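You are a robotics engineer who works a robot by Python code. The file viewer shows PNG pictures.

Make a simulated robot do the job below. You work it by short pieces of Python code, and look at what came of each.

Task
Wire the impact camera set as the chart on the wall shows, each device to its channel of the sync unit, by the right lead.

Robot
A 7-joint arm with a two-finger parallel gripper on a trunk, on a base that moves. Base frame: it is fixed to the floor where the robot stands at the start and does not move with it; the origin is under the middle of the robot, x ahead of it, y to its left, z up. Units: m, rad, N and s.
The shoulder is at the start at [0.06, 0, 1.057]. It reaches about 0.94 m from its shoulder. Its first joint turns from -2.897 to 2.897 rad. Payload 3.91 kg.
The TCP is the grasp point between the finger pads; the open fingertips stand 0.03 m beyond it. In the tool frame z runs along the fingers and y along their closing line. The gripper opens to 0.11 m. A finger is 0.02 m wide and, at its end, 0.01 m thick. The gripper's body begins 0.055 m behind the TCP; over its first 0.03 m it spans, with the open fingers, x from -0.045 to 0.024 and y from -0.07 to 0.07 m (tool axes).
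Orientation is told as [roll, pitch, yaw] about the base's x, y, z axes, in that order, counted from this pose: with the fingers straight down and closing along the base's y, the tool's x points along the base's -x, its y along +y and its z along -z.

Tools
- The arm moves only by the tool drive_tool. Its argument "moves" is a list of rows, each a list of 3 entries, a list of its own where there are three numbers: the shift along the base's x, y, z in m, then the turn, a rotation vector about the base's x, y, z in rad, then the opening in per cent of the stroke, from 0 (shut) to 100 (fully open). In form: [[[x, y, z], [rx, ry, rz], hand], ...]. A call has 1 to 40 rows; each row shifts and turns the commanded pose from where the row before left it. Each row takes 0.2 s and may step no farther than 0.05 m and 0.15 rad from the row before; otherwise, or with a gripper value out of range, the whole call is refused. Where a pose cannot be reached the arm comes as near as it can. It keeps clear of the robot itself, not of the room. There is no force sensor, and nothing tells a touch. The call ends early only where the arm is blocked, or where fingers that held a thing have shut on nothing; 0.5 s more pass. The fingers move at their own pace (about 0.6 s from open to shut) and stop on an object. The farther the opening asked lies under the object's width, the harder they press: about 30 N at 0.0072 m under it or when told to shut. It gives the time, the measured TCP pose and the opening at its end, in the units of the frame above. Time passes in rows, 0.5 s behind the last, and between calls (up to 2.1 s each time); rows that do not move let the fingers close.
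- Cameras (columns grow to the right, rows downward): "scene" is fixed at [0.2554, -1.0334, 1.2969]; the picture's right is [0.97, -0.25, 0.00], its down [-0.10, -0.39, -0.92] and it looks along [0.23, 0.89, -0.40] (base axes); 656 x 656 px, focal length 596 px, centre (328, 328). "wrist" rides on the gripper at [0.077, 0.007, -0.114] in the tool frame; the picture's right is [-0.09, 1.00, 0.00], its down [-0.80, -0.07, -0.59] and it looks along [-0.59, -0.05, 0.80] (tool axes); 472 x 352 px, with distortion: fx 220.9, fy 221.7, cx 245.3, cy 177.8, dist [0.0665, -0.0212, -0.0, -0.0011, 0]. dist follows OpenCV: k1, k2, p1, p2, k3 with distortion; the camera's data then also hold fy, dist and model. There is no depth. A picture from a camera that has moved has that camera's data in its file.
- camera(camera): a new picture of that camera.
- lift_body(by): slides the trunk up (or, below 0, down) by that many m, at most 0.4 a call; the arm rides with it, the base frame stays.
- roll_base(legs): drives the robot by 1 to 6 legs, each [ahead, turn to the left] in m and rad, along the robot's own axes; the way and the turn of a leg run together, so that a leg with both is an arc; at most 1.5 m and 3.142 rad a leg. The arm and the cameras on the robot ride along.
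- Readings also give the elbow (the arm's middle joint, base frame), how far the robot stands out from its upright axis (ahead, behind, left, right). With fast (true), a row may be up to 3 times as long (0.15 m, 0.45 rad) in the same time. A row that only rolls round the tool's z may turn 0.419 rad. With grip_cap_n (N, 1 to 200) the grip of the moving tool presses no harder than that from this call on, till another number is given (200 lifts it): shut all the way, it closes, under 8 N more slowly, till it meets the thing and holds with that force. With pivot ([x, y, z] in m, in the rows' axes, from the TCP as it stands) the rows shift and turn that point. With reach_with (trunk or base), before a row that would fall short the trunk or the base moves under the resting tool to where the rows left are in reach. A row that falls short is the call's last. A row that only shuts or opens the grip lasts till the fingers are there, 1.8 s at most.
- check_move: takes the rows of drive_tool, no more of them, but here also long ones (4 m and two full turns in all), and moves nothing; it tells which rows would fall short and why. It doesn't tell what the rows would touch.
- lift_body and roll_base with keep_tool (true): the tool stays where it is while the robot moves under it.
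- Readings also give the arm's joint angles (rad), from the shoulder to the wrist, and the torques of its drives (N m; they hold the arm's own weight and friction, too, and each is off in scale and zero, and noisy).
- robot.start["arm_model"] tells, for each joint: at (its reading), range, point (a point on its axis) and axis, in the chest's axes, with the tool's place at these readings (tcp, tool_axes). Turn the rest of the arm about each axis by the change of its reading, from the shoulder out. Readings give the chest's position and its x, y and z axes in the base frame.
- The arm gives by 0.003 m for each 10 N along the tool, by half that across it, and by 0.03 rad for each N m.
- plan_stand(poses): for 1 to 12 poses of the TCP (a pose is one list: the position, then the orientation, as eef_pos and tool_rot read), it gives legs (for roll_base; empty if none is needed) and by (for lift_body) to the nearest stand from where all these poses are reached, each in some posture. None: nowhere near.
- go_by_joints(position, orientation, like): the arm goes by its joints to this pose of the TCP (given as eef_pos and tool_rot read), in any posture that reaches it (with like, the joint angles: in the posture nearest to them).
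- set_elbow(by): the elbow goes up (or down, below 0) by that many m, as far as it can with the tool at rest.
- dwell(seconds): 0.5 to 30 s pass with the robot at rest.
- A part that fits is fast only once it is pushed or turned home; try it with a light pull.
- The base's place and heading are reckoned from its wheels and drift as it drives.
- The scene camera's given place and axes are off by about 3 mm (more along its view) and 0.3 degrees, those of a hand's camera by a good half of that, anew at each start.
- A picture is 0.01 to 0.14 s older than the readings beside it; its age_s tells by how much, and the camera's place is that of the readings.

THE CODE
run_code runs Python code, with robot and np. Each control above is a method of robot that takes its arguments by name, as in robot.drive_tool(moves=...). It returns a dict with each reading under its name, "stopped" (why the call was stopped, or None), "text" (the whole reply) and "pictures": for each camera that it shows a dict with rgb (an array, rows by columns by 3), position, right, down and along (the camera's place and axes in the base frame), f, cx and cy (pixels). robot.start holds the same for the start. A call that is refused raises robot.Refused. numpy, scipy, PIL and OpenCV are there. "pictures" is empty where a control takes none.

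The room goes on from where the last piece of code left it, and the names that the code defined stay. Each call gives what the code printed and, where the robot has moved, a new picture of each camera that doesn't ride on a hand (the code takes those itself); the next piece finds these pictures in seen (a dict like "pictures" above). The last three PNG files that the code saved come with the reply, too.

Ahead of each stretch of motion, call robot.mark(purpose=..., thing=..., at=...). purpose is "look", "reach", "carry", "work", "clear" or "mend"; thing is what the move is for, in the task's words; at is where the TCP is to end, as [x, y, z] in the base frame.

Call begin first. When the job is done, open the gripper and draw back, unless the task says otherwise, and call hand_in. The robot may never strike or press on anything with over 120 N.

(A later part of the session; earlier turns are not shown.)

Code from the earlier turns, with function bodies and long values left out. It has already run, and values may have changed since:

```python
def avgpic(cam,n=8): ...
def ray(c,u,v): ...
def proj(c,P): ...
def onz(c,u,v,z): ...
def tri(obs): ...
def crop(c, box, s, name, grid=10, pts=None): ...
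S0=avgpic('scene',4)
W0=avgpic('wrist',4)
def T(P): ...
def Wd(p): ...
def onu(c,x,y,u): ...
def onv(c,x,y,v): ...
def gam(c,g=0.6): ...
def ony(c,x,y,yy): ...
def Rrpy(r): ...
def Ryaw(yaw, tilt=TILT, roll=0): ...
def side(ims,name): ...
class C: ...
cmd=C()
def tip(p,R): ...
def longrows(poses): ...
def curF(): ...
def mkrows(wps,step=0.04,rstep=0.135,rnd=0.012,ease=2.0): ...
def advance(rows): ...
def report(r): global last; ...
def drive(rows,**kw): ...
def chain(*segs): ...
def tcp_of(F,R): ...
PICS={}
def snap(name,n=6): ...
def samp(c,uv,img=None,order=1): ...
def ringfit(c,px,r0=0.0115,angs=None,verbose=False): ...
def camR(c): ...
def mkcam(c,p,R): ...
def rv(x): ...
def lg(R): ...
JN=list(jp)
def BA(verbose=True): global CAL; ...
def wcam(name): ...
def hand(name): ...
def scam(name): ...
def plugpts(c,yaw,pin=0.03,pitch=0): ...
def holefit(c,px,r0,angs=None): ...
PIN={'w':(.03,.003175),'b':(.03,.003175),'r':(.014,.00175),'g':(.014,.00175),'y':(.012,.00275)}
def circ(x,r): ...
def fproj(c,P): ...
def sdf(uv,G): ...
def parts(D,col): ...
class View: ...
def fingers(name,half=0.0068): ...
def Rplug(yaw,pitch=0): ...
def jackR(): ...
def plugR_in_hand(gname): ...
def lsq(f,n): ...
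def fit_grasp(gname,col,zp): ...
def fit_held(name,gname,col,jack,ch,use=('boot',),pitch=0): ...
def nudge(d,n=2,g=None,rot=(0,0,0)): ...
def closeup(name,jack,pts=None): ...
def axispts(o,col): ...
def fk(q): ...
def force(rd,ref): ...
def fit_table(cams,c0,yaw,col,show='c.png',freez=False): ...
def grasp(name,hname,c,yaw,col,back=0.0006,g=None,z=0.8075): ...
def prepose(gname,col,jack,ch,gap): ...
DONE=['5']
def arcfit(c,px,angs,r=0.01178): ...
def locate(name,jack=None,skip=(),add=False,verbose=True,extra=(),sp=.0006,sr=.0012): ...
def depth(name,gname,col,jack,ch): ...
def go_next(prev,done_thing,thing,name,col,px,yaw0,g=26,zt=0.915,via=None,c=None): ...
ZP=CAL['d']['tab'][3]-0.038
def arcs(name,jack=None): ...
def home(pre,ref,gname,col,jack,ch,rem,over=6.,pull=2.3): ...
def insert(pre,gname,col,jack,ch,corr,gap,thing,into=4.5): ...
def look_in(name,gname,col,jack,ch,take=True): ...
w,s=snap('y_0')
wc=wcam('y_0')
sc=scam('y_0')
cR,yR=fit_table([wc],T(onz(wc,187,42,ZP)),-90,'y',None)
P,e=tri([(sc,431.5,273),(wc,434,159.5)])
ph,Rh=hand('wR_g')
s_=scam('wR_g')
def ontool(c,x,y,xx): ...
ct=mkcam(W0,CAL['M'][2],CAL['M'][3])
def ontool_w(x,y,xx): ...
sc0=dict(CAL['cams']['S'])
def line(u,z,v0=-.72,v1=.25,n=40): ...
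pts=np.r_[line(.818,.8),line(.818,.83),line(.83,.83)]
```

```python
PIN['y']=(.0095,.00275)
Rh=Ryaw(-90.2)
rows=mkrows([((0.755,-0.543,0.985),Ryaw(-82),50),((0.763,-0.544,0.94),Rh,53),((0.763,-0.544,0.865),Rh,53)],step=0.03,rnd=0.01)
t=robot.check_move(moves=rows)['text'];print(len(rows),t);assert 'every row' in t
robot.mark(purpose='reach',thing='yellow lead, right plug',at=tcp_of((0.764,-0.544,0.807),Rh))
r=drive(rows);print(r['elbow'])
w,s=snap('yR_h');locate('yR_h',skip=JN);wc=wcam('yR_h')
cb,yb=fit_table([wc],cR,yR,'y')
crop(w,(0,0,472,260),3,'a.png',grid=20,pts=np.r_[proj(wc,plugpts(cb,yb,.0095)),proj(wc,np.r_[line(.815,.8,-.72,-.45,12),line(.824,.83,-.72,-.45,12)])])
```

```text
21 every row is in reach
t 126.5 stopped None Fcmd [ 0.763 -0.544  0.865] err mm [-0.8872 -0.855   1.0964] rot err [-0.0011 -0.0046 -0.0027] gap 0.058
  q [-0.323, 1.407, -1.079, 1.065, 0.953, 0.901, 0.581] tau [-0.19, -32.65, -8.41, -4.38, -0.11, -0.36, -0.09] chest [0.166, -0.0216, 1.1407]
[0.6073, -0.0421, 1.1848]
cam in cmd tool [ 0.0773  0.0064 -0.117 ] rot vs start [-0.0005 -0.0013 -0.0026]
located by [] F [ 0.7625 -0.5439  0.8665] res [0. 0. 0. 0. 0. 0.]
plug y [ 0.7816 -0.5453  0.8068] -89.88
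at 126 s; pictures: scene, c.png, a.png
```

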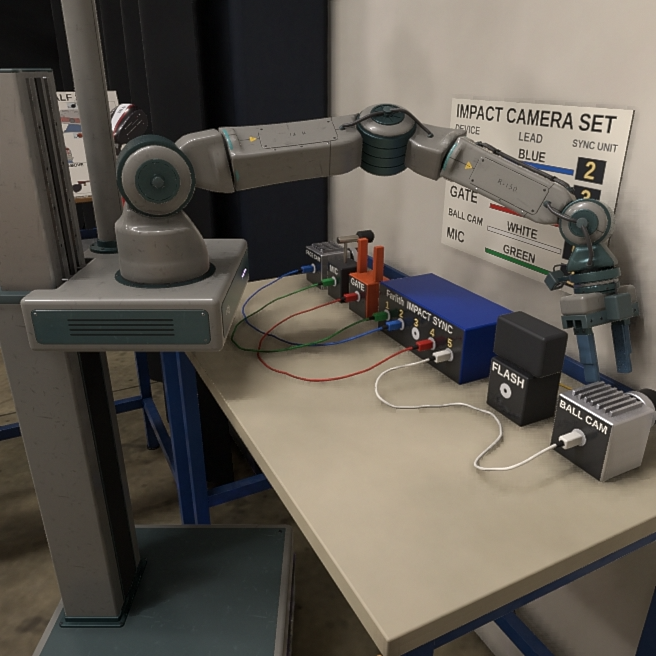

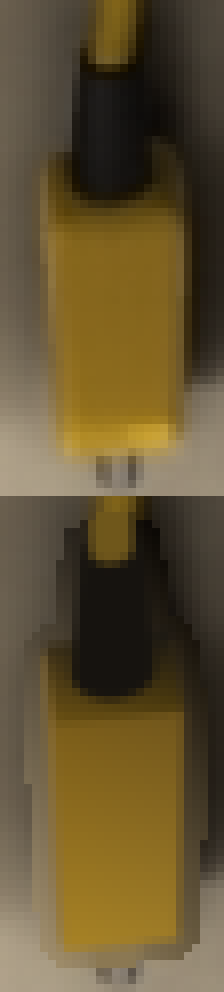

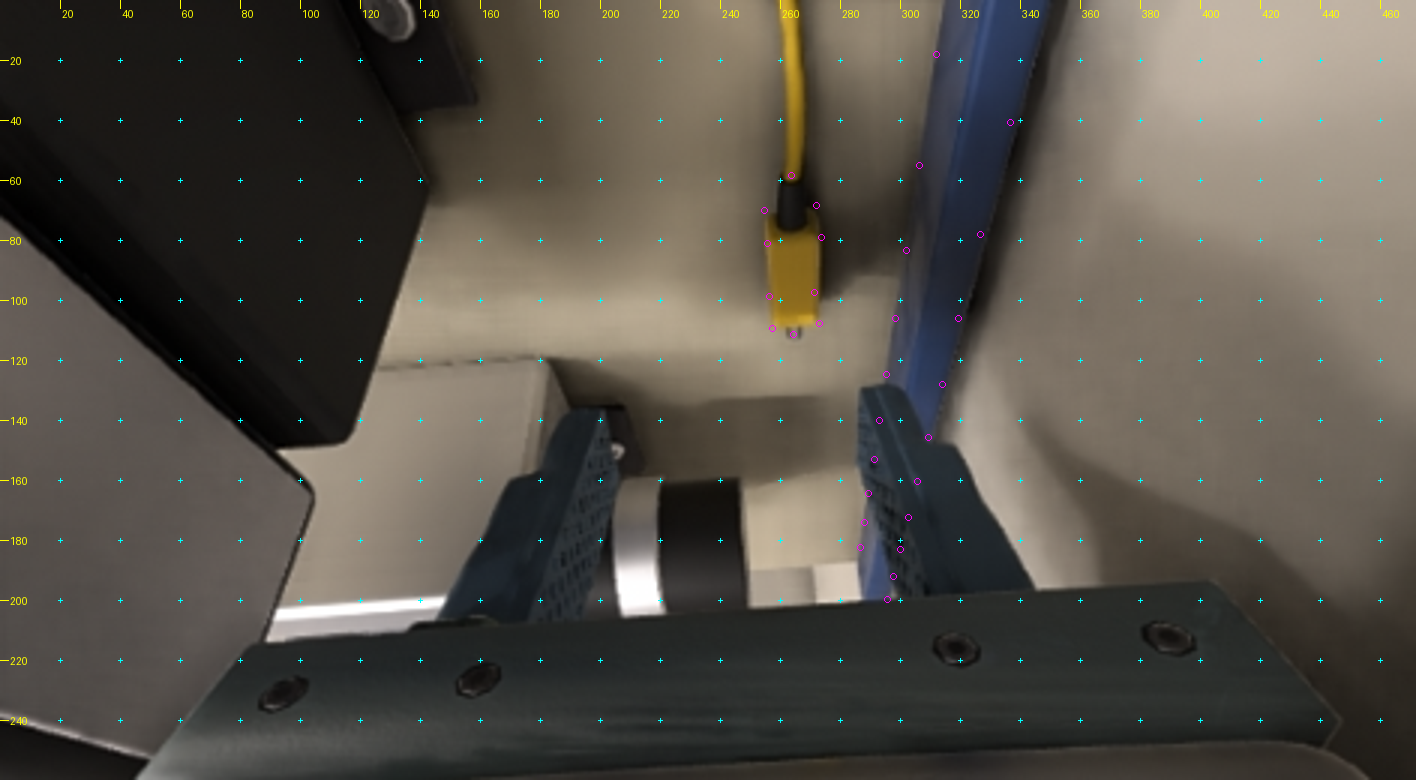

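```python
ch=grasp('yR_g','yR_h',(0.7658,-0.5453),-89.9,'y',z=0.8060)
w=PICS['yR_g']['w'];crop(w,(0,0,472,260),3,'b.png',grid=20)
side([crop(gam(PICS[k]['w'],.7),(220,110,270,180),10,None,grid=5) for k in('gR_g','rR_g','yR_g')],'a.png')
```

```text
t 128.5 stopped None Fcmd [ 0.7662 -0.5448  0.806 ] err mm [-0.8823  0.2783 -0.2152] rot err [-0.     -0.0019  0.0019] gap 0.0126
  q [-0.293, 1.513, -1.058, 0.988, 0.986, 0.855, 0.613] tau [-0.1, -32.65, -7.65, -4.44, -0.04, -0.34, 0.01] chest [0.1659, -0.0216, 1.1411]
cam in cmd tool [ 0.0768  0.0082 -0.115 ] rot vs start [-0.0009 -0.0017 -0.0005]
located by [] F [ 0.7667 -0.5447  0.806 ] res [0. 0. 0. 0. 0. 0.]
on table: plug from fingertip (along,side,up) mm [-0.2878 -0.111   0.8371]
at 129 s; pictures: scene, b.png, a.png
```

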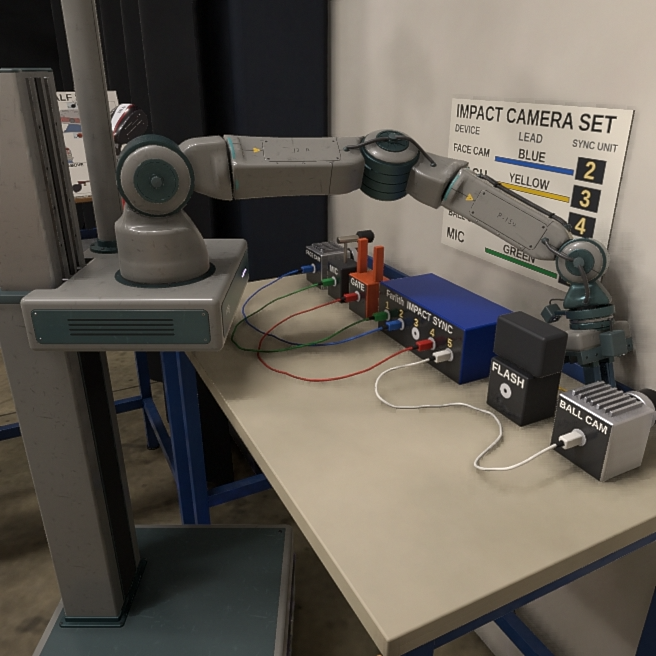

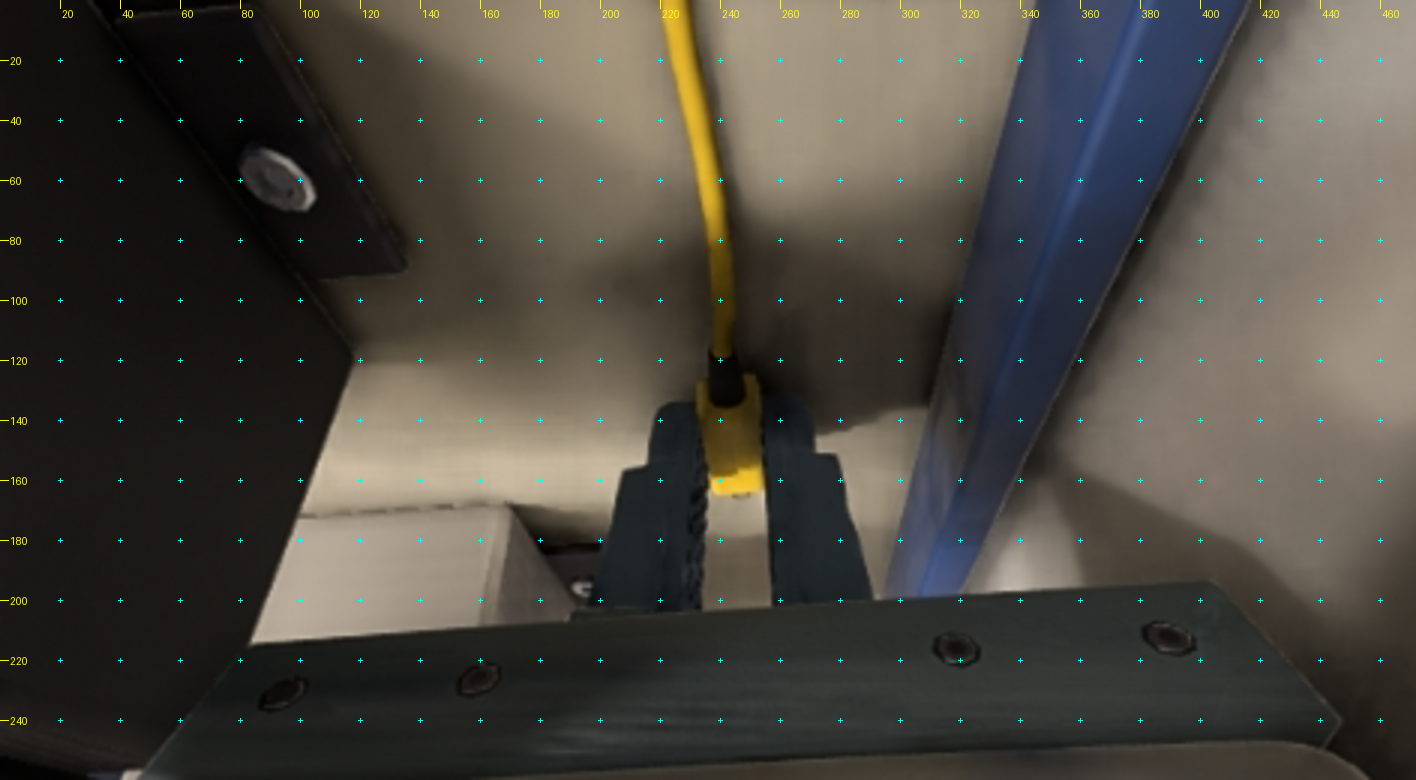

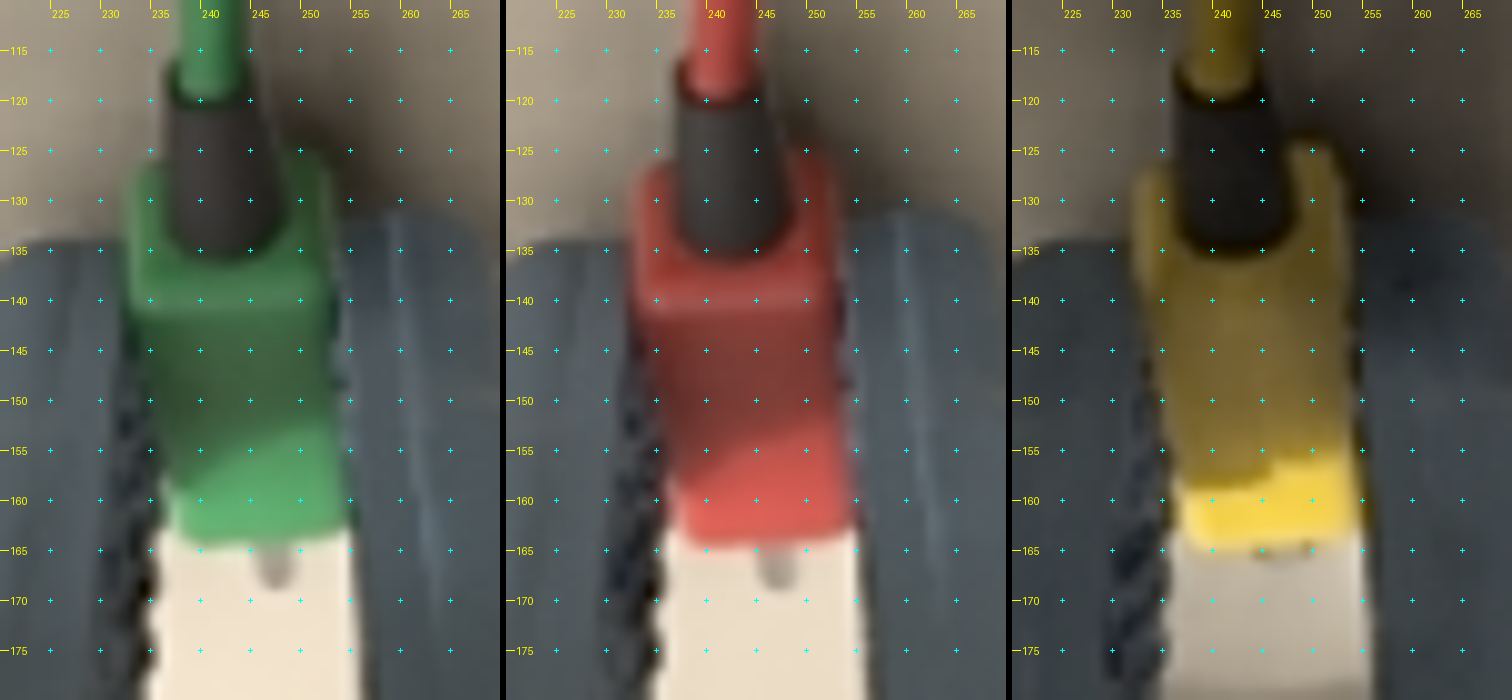

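```python
Fp,Rp_=prepose('yR_g','y','flash',ch,0.005);Fp+=[-0.0015,-0.001,-0.0003];print(Fp)
rows=mkrows([((0.764,-0.538,0.885),Ryaw(-90),0),((0.757,-0.42,0.972),Ryaw(-86),0),((0.71,-0.375,0.975),Ryaw(-62),0),((0.60,-0.385,0.955),Ryaw(-15),0)],step=0.027,rnd=0.014)
t=robot.check_move(moves=rows)['text'];print(len(rows),t);assert 'every row' in t
robot.mark(purpose='carry',thing='yellow lead, plug to FLASH',at=tcp_of(Fp,Rp_))
r=drive(rows)
w,s=snap('y_1',2)
crop(s,(330,180,600,420),5,'a.png',grid=0);crop(w,(0,0,472,260),3,'b.png',grid=20)
```

```text
[ 0.5931 -0.4772  0.844 ]
20 every row is in reach
t 133.0 stopped None Fcmd [ 0.6   -0.385  0.955] err mm [-0.0751  0.9999  1.63  ] rot err [ 0.0008 -0.0044  0.0036] gap 0.0126
  q [-0.138, 0.529, -0.489, 2.155, 1.258, 0.431, -1.611] tau [-0.26, -19.52, -1.91, -7.28, 0.07, -0.14, 0.01] chest [0.1653, -0.0216, 1.1425]
cam in cmd tool [ 0.0778  0.0071 -0.1162] rot vs start [ 0.001  -0.0064 -0.0007]
at 133 s; pictures: scene, a.png, b.png
```

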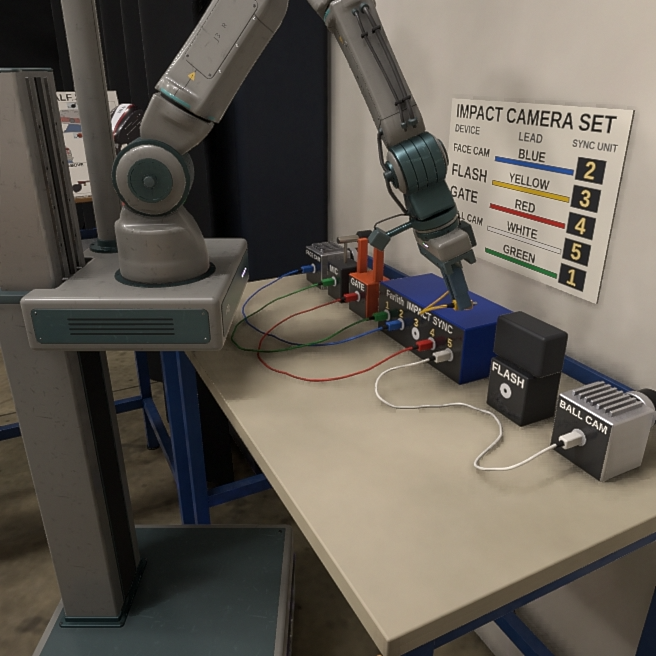

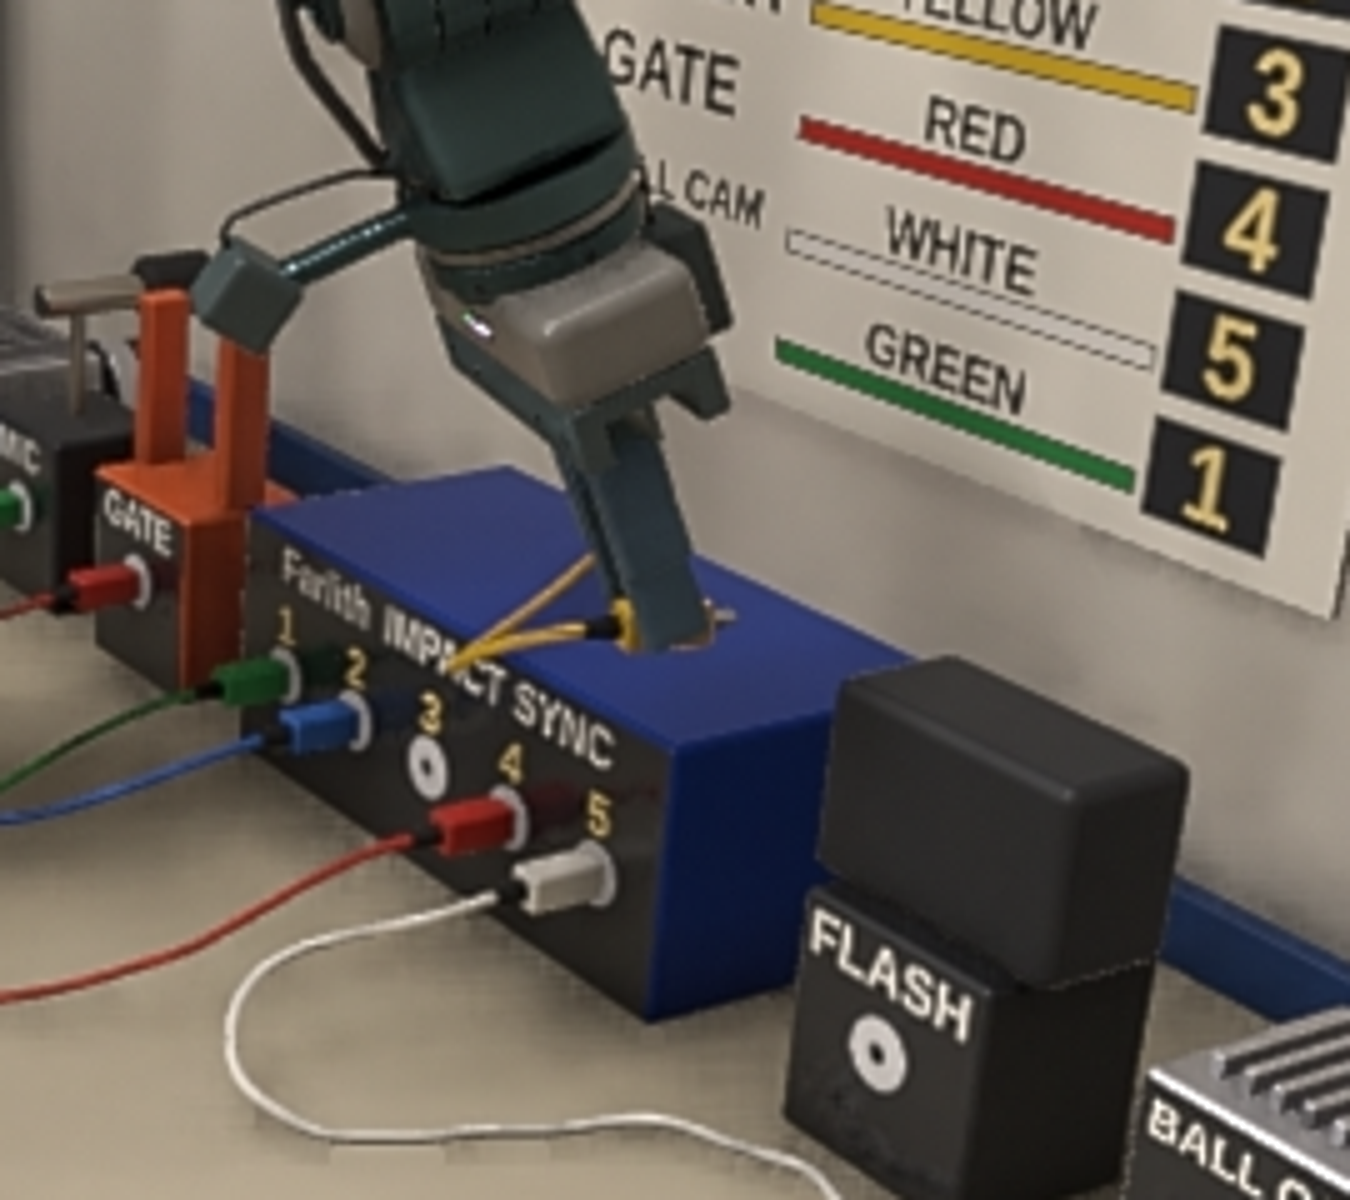

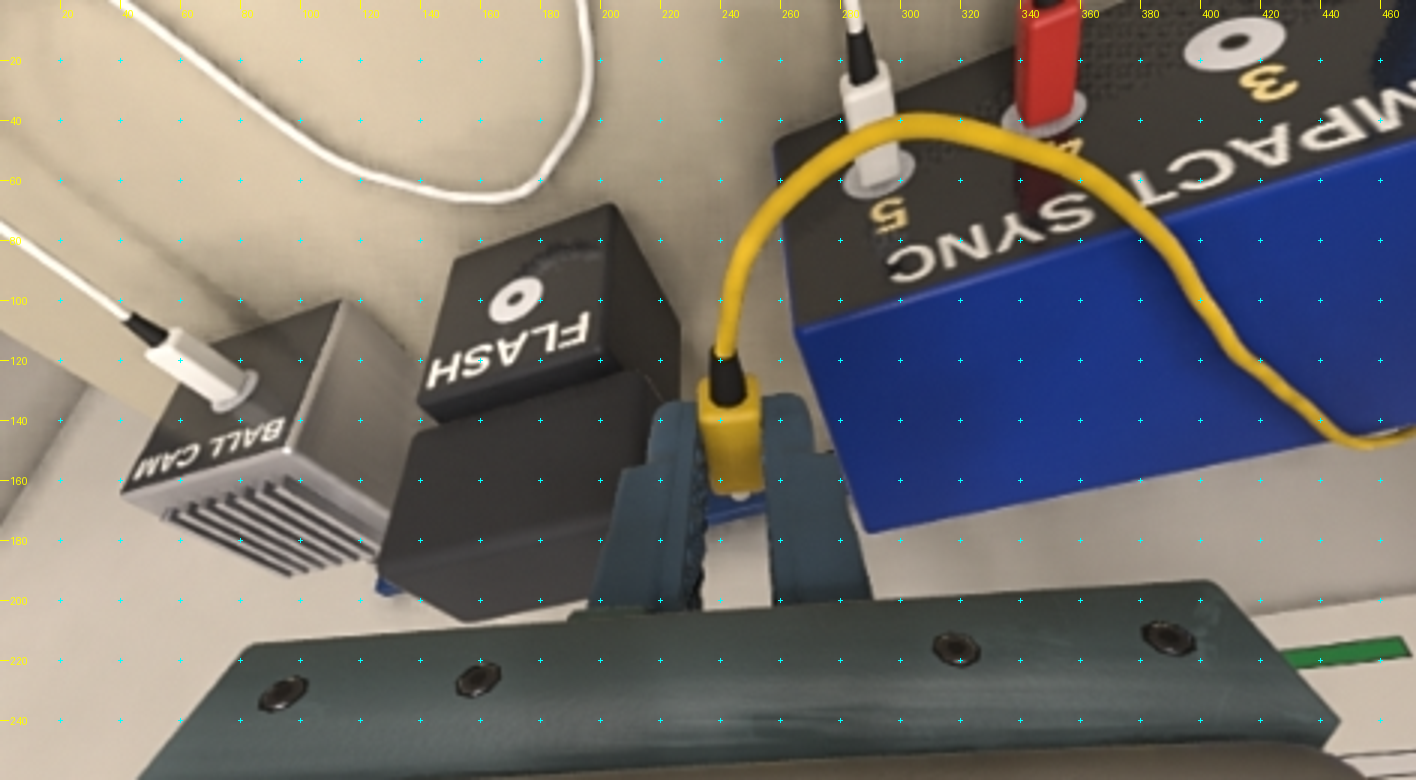

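```python
locate('y_1',skip=DONE);wc=wcam('y_1');sc=scam('y_1')
ph,Rh=hand('y_1');Rp=Rh@plugR_in_hand('yR_g');b=ph+Rh@ch-Rp[:,0]*.0267
wp=[(243,92,.953),(262,60,.948),(305,41,.938),(350,53,.926),(388,82,.914),(412,116,.909),(441,143,.909)]
P=np.array([b]+[onz(wc,*p) for p in wp]);print(T(P),proj(sc,P));Lc=np.linalg.norm(np.diff(P,axis=0),axis=1).sum();print(Lc)
rem=0.618-Lc-0.008;print('L.v',T(P[-1])[1]+np.sqrt(rem**2-.11**2)+.027)
```

```text
located by ['3', 'flash'] F [ 0.6024 -0.3843  0.9563] res [ 1.8  0.1 -0.5 -0.1 -0.2  0.3 -0.2 -0.   0.3  0. ]
[[ 0.5763 -0.3775  0.957 ]
 [ 0.5627 -0.371   0.953 ]
 [ 0.552  -0.3565  0.948 ]
 [ 0.5566 -0.3335  0.938 ]
 [ 0.5809 -0.3074  0.926 ]
 [ 0.6237 -0.2759  0.914 ]
 [ 0.6768 -0.2462  0.909 ]
 [ 0.7338 -0.2066  0.909 ]] [[446.2313 306.157 ]
 [436.3507 308.6376]
 [425.0121 309.7072]
 [418.631  310.2793]
 [421.1933 309.2844]
 [430.568  305.5657]
 [444.525  297.9719]
 [455.9143 286.7115]]
0.28228946295449775
L.v 0.129119766118425
at 133 s; pictures: none, as the robot has not moved
```

```python
rows=mkrows([((0.562,-0.445,0.915),Ryaw(-3),0),((0.545,-0.488,0.856),Rp_,0),(Fp-[.022,0,0],Rp_,0),(Fp,Rp_,0)],step=0.022,rnd=0.007)
t=robot.check_move(moves=rows)['text'];print(len(rows),t);assert 'every row' in t
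r=drive(rows)
o=look_in('yf_a','yR_g','y','flash',ch)
```

```text
12 every row is in reach
t 135.6 stopped None Fcmd [ 0.5931 -0.4772  0.844 ] err mm [ 0.814   0.035  -0.3491] rot err [ 0.0019  0.0028 -0.0011] gap 0.0126
  q [0.173, 0.888, -0.367, 1.857, 1.347, 0.579, -2.063] tau [0.38, -25.97, -2.43, -5.42, 0.18, 0.07, -0.12] chest [0.1655, -0.0217, 1.1421]
cam in cmd tool [ 0.0746  0.0071 -0.1145] rot vs start [ 0.0001  0.0016 -0.0037]
located by ['5', 'ball', 'flash'] F [ 0.5962 -0.4765  0.8445] res [ 1.   0.6  0.9 -0.1 -0.1  0.2  0.  -0.  -0.   0.2  0.1  0.1]
axis [ 1.     -0.0009 -0.0027]
by kinematics tip-jack mm [-3.363  -0.0636  0.3878] from fingertip [-0.2878 -0.111   0.8371]
by two cameras tip-jack mm [-3.3938  0.1472  0.43  ] from fingertip [-0.3189  0.0999  0.879 ]
at 136 s; pictures: scene, c.png, b.png, a.png
```

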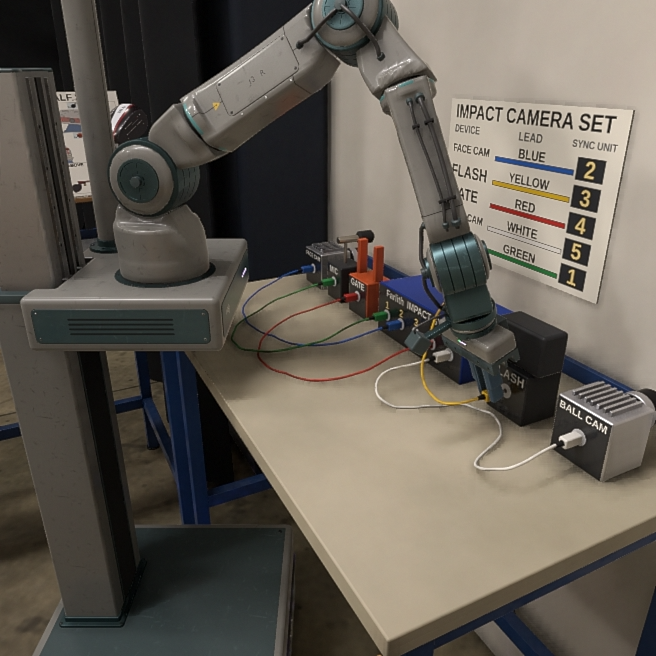

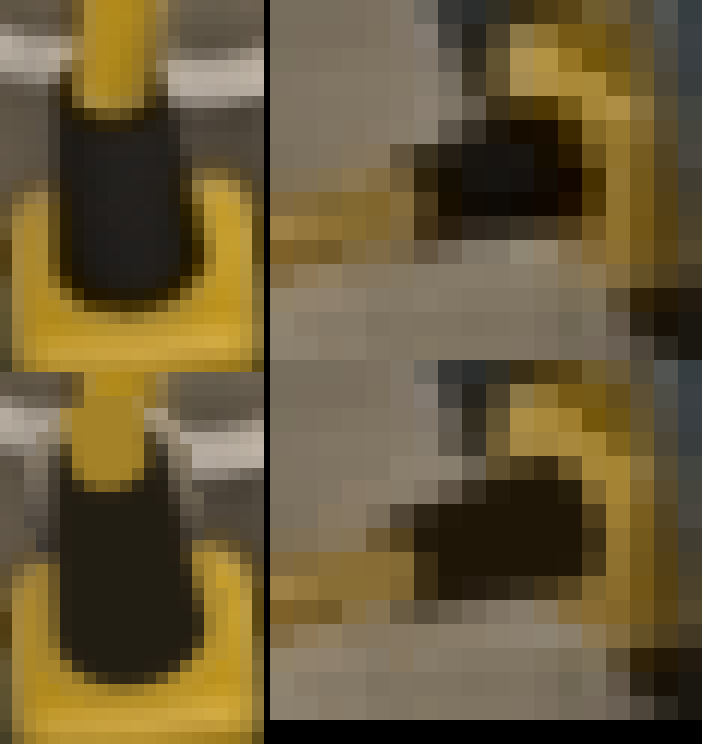

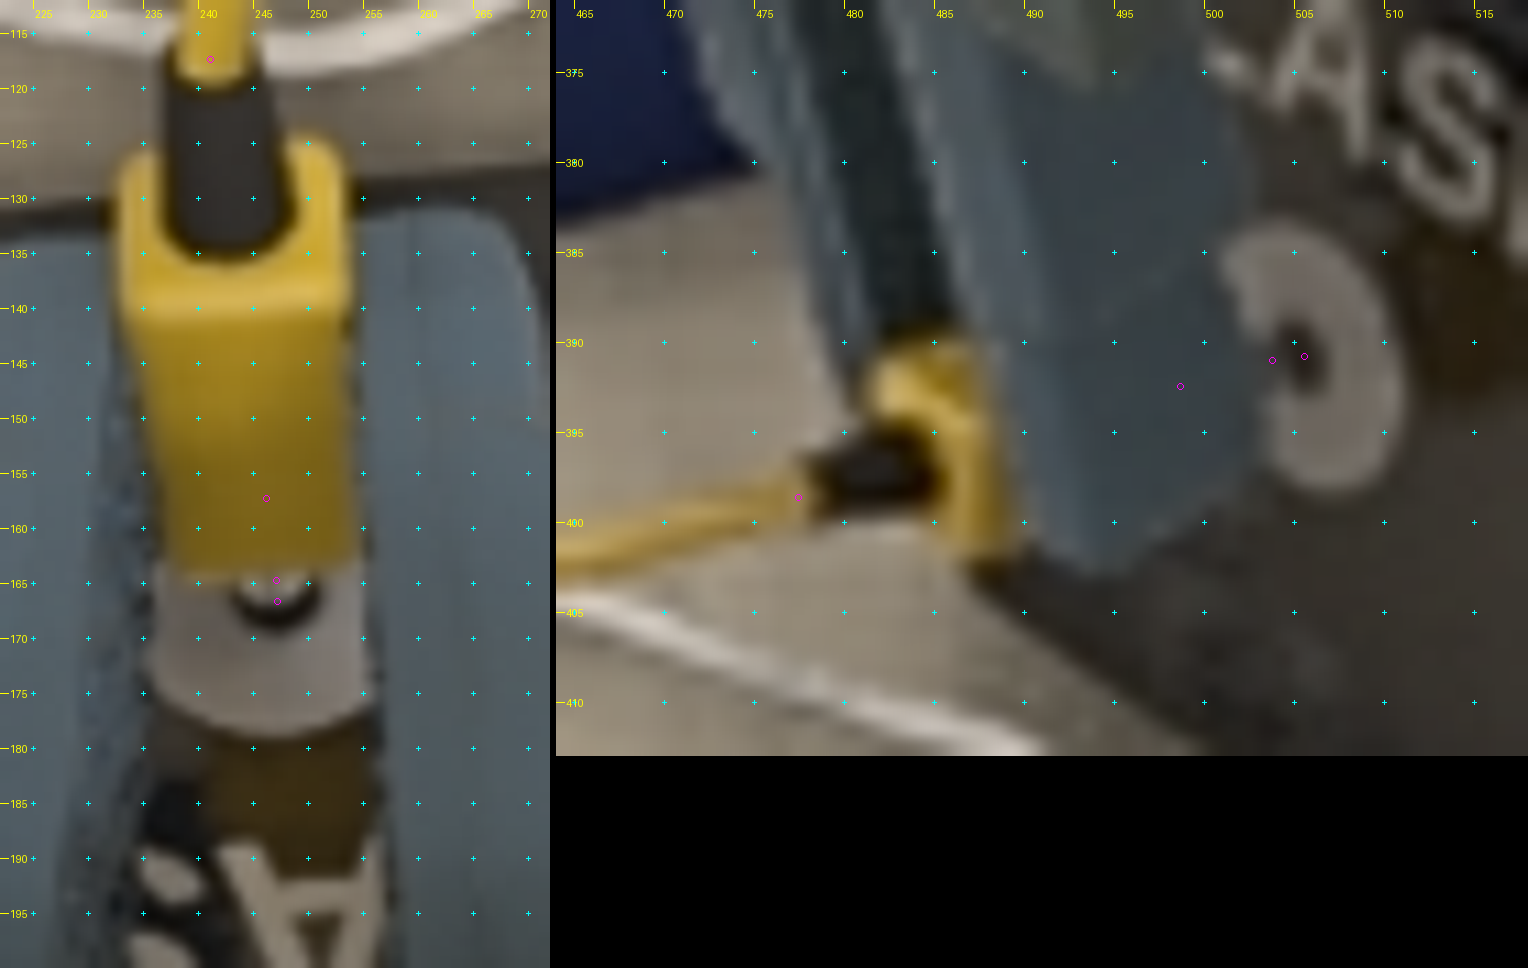

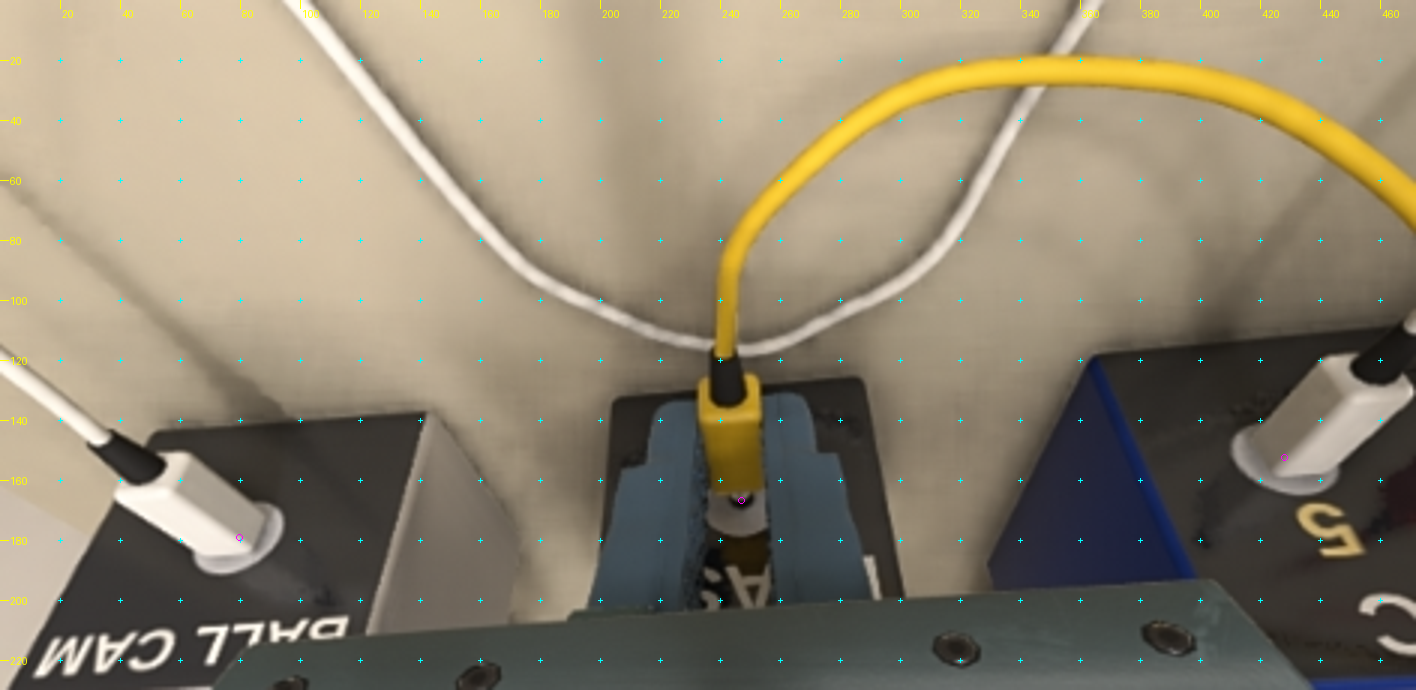

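```python
insert('yf','yR_g','y','flash',ch,(0.15,-0.25),3.4,'yellow lead, push plug into FLASH',into=4.5)
```

```text
t 137.0 stopped None Fcmd [ 0.601  -0.4771  0.8438] err mm [-2.5661  0.0128 -0.0434] rot err [ 0.0028  0.0068 -0.0017] gap 0.0126
  q [0.162, 0.895, -0.37, 1.843, 1.333, 0.581, -2.035] tau [-1.9, -28.25, -1.17, -7.76, 0.51, 0.11, 0.01] chest [0.1649, -0.0216, 1.1421]
cam in cmd tool [ 0.0781  0.0062 -0.1169] rot vs start [ 0.0025  0.0042 -0.0046]
located by ['5', 'ball', 'flash'] F [ 0.6009 -0.4763  0.8442] res [ 1.5  1.   0.2 -0.2 -0.1  0.1 -0.1 -0.  -0.   0.1  0.2  0.1]
axis [ 1.     -0.0022 -0.006 ]
by kinematics tip-jack mm [1.36   0.0464 0.0857] from fingertip [-0.2878 -0.111   0.8371]
by two cameras tip-jack mm [1.2948 0.301  0.1289] from fingertip [-0.3539  0.1436  0.8792]
force [4.6616 0.1058 1.2319]
at 137 s; pictures: scene, c.png, b.png, a.png
```

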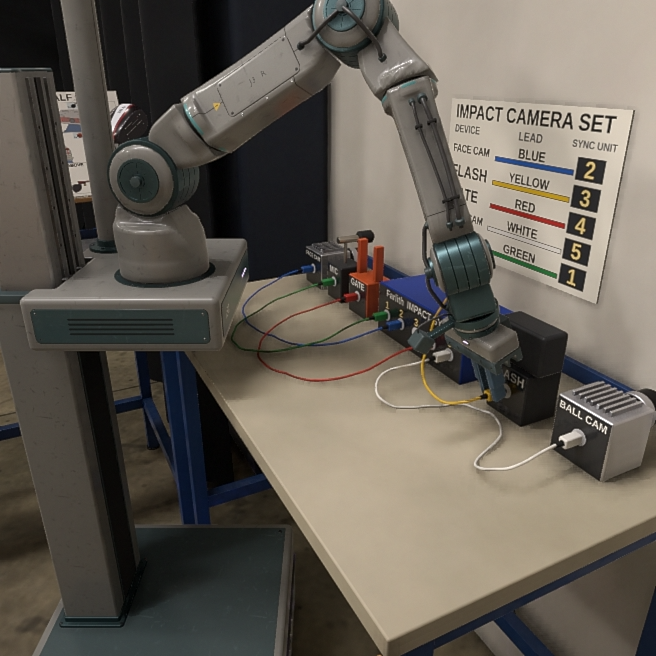

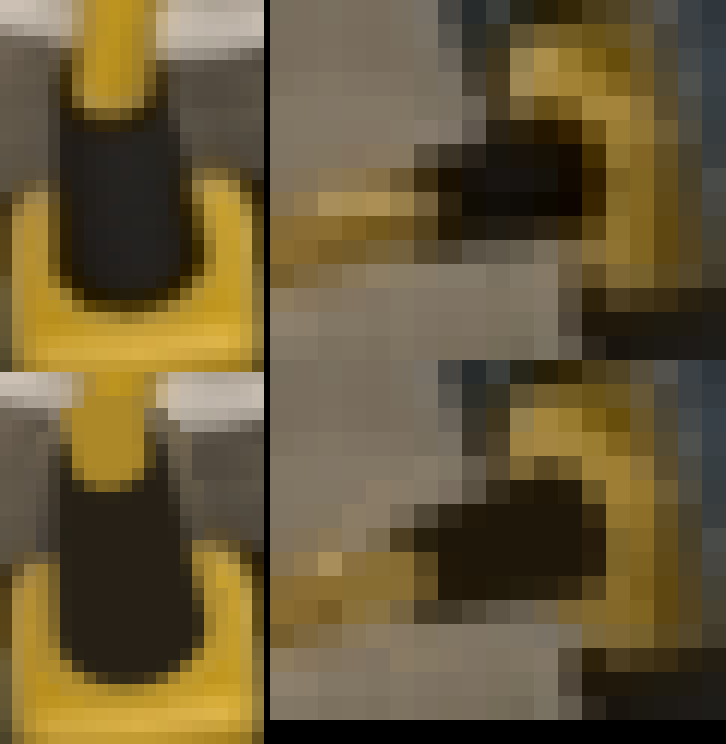

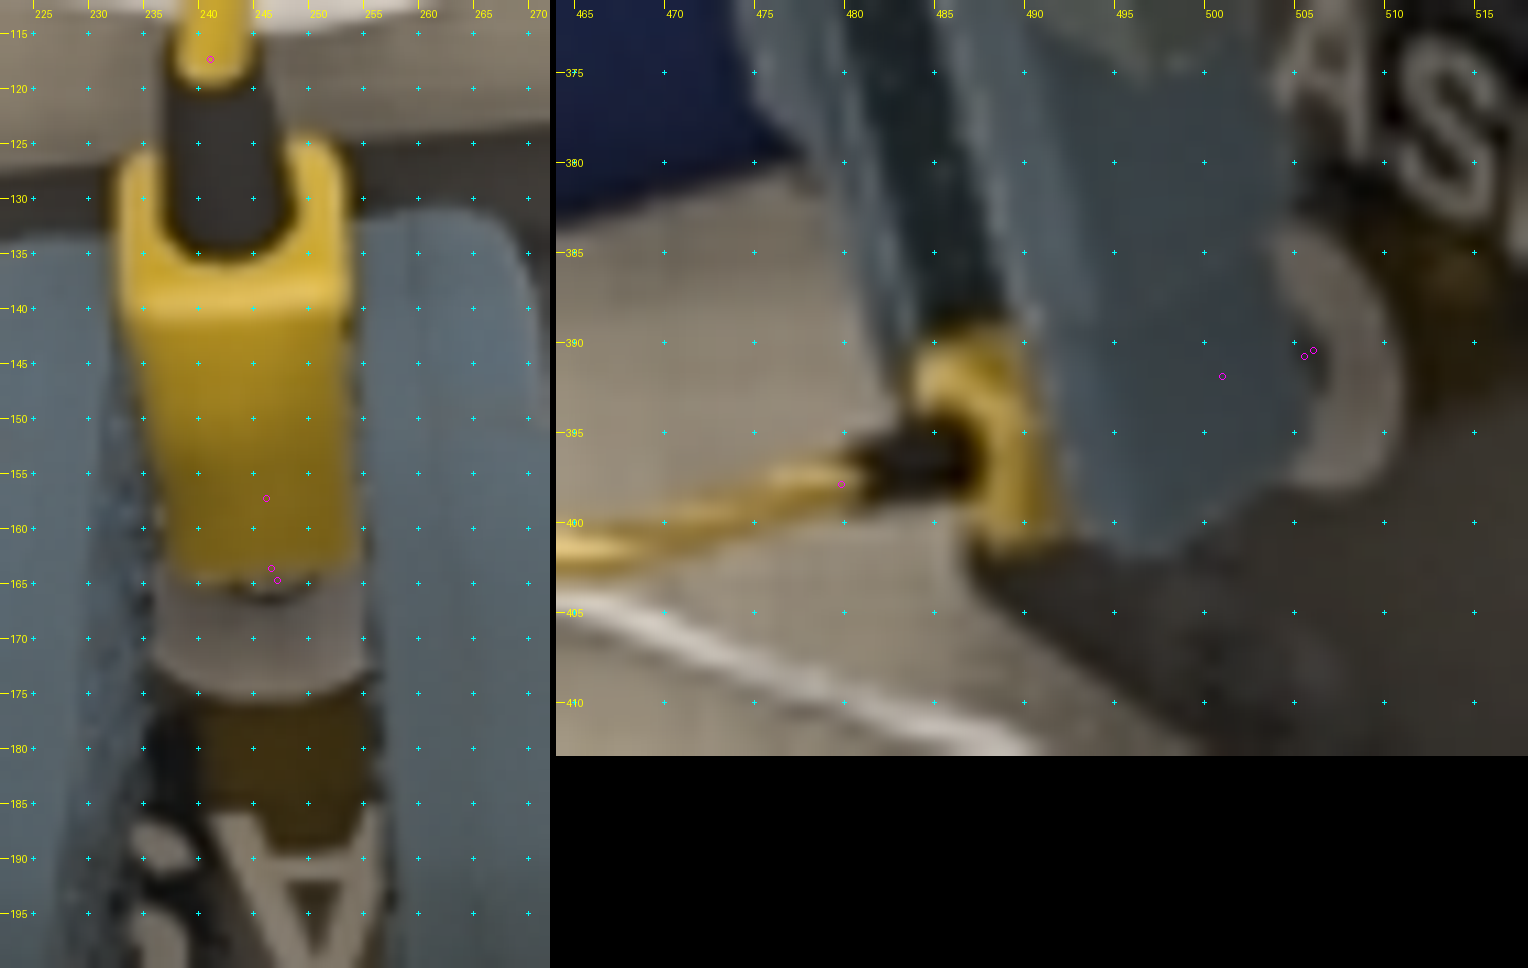

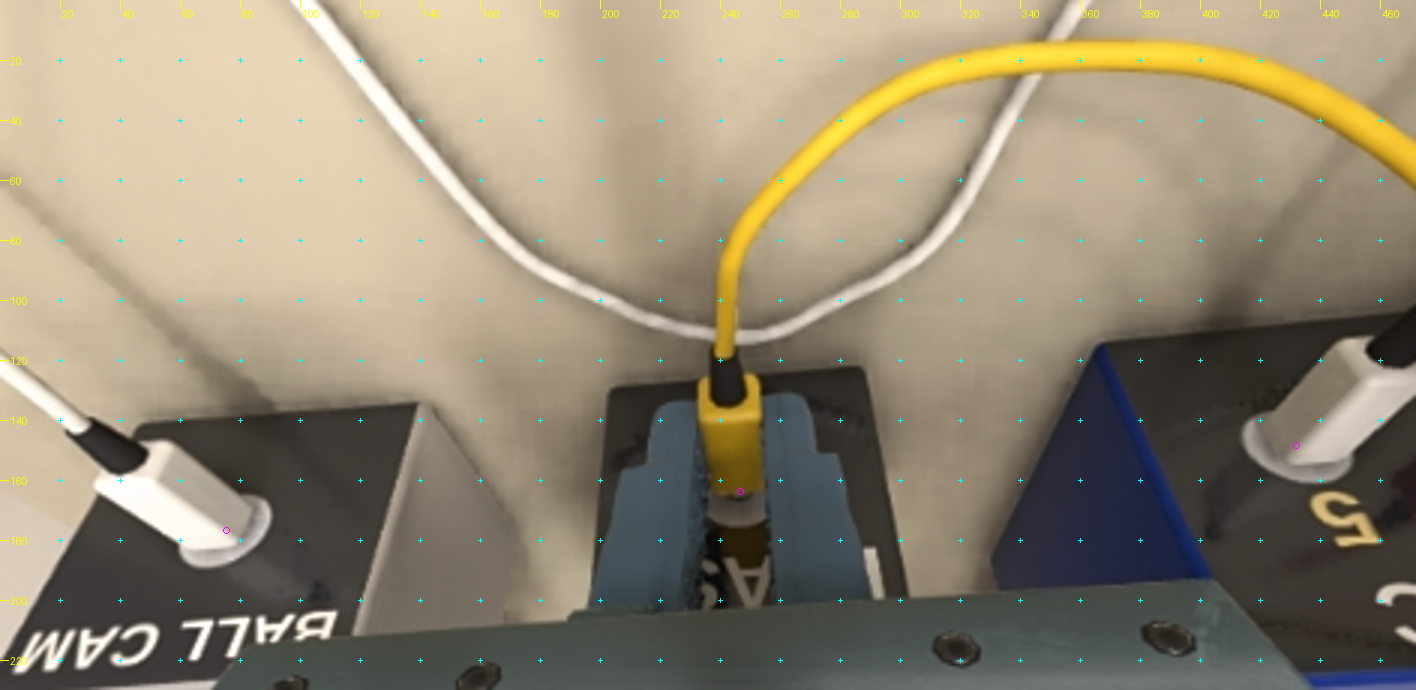

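```python
home('yf','yf_a','yR_g','y','flash',ch,7.3,over=3.5,pull=2.0)
```

```text
t 138.3 stopped None Fcmd [ 0.6118 -0.4771  0.8438] err mm [-6.1539 -0.3281  1.6799] rot err [ 0.0019  0.0138 -0.0031] gap 0.0126
  q [0.133, 0.904, -0.389, 1.822, 1.316, 0.588, -1.991] tau [-6.32, -30.33, 2.18, -12.42, 1.13, 0.71, 0.01] chest [0.1656, -0.0223, 1.1395]
cam in cmd tool [ 0.0801  0.0077 -0.1194] rot vs start [ 0.0013  0.0128 -0.0052]
located by ['5', 'ball'] F [ 0.6079 -0.4765  0.8445] res [ 1.4  0.6 -1.3 -0.1  0.   0.4 -0.2 -0.2  0.2 -0. ]
  force [14.514   1.9845  0.3588]
  body front - jack mm [-1.1441 -0.037   0.256 ]
  lag 6.989273105910909
t 139.3 stopped None Fcmd [ 0.6028 -0.4771  0.8438] err mm [ 2.8351 -0.3483  1.3345] rot err [-0.0019 -0.0002 -0.0016] gap 0.0126
  q [0.154, 0.899, -0.374, 1.836, 1.346, 0.581, -2.037] tau [0.98, -25.88, -2.12, -3.37, -0.14, 0.34, -0.09] chest [0.1671, -0.0215, 1.1401]
cam in cmd tool [ 0.0731  0.0081 -0.1137] rot vs start [-0.0016 -0.0031 -0.0026]
located by ['5', 'ball'] F [ 0.608  -0.4764  0.8441] res [ 1.1  0.5 -0.9  0.1  0.  -0.1 -0.1 -0.   0.2 -0.1]
  force [-3.8305  1.8415  1.8103]
  body front - jack mm [-1.0676  0.0714  0.1546]
at 139 s; pictures: scene, a.png
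```

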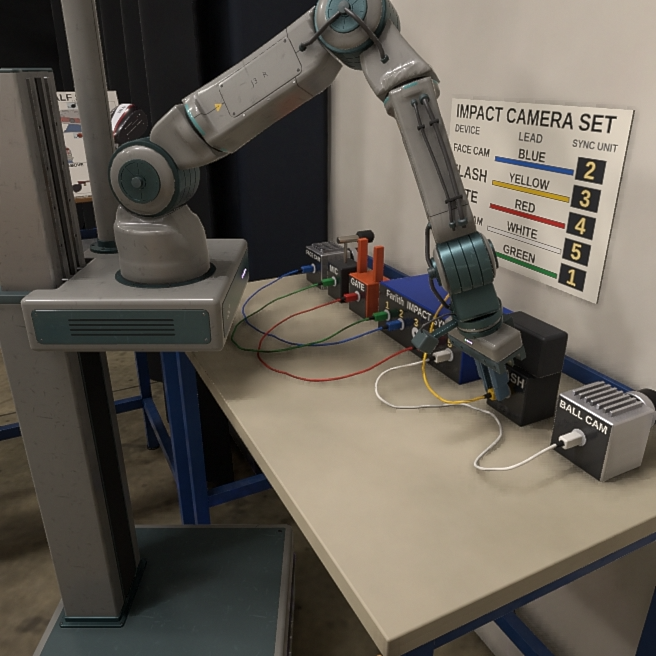

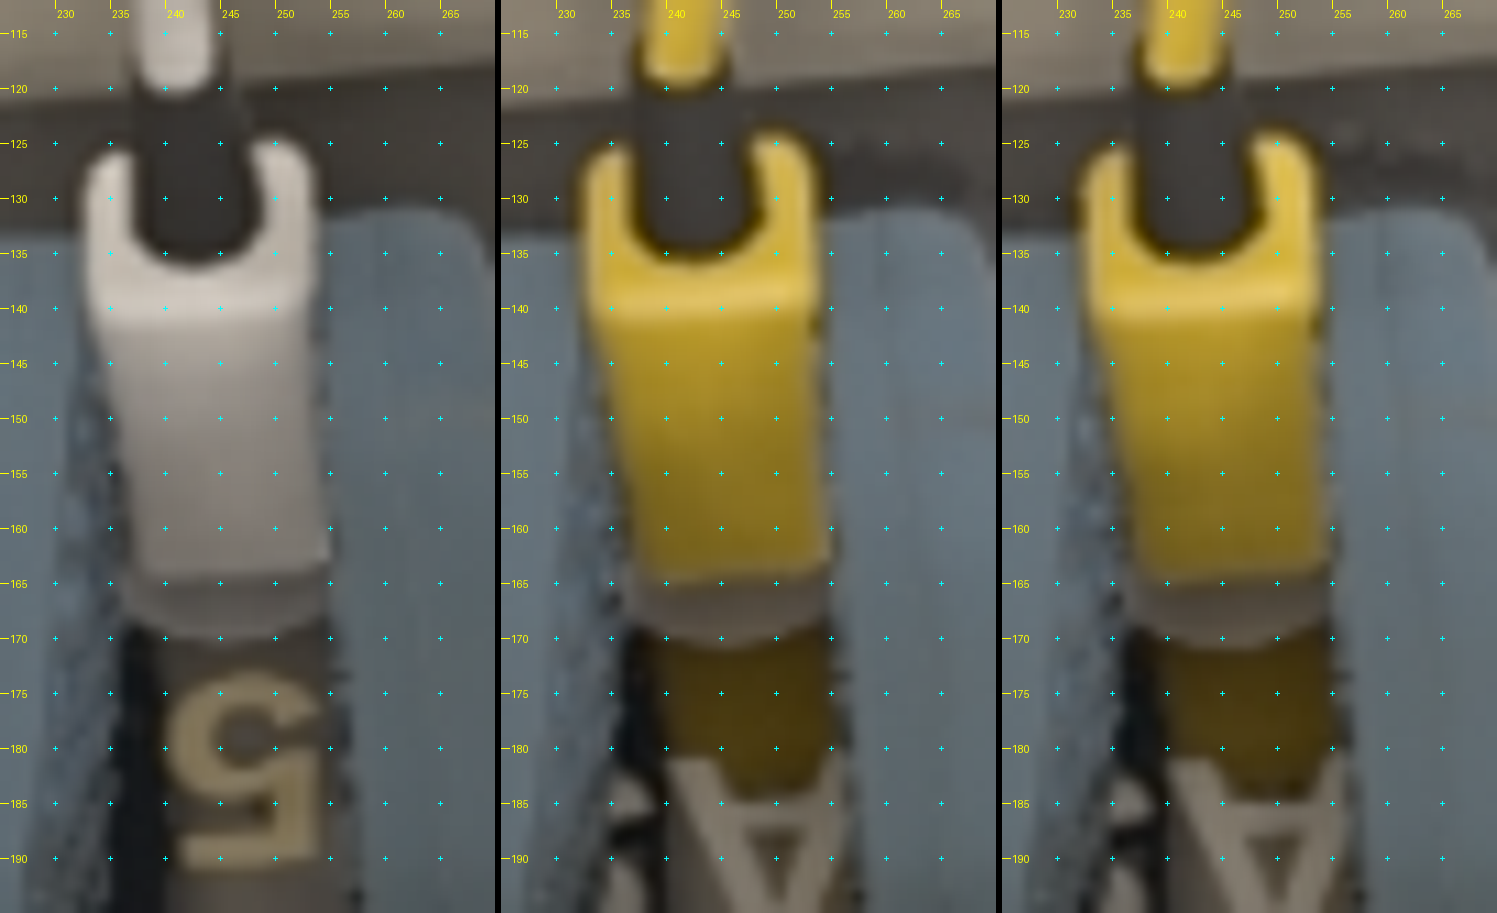

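```python
DONE.append('flash');T12=np.radians(12)
F=curF();Rh=Ryaw(90,T12)
robot.mark(purpose='clear',thing='yellow lead in FLASH',at=tcp_of(F+[-0.02,0,0.045],cmd.R))
drive([[[0,0,0],[0,0,0],26]])
rows=mkrows([(F+[-0.016,0,0.045],cmd.R,26),((0.59,-0.455,0.975),Ryaw(8),28),((0.745,-0.12,0.985),Ryaw(85,T12),48),((0.758,-0.015,0.95),Rh,50)],rnd=0.016)
t=robot.check_move(moves=rows)['text'];print(len(rows),t);assert 'every row' in t
robot.mark(purpose='reach',thing='yellow lead, free plug',at=tcp_of((0.764,0.01,0.807),Rh))
r=drive(rows);print(r['elbow'])
w,s=snap('yL_h');locate('yL_h',skip=JN);wc=wcam('yL_h')
crop(w,(0,0,472,260),3,'a.png',grid=20,pts=proj(wc,np.r_[line(.814,.8,-.1,.3,9),line(.824,.83,-.1,.3,9)]))
```

```text
t 139.9 stopped None Fcmd [ 0.6028 -0.4771  0.8438] err mm [-0.5589  0.5015  0.2345] rot err [-0.0019 -0.0002 -0.0026] gap 0.0288
  q [0.157, 0.895, -0.372, 1.843, 1.351, 0.579, -2.044] tau [-0.44, -27.13, -2.66, -5.98, 0.14, 0.06, 0.02] chest [0.1666, -0.0211, 1.1401]
19 every row is in reach
t 144.2 stopped None Fcmd [ 0.758 -0.015  0.95 ] err mm [0.6957 0.1943 1.3531] rot err [-0.0004  0.0039 -0.0039] gap 0.056
  q [-0.691, 0.728, -0.262, 1.653, 0.52, 0.848, -1.906] tau [0.47, -26.87, -1.2, -8.14, 0.16, -0.04, -0.06] chest [0.1667, -0.0211, 1.1403]
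[0.4828, 0.0749, 1.3999]
cam in cmd tool [ 0.0775  0.0051 -0.1152] rot vs start [-0.      0.004  -0.0022]
located by [] F [ 0.759  -0.0152  0.9507] res [0. 0. 0. 0. 0. 0.]
at 144 s; pictures: scene, a.png
```

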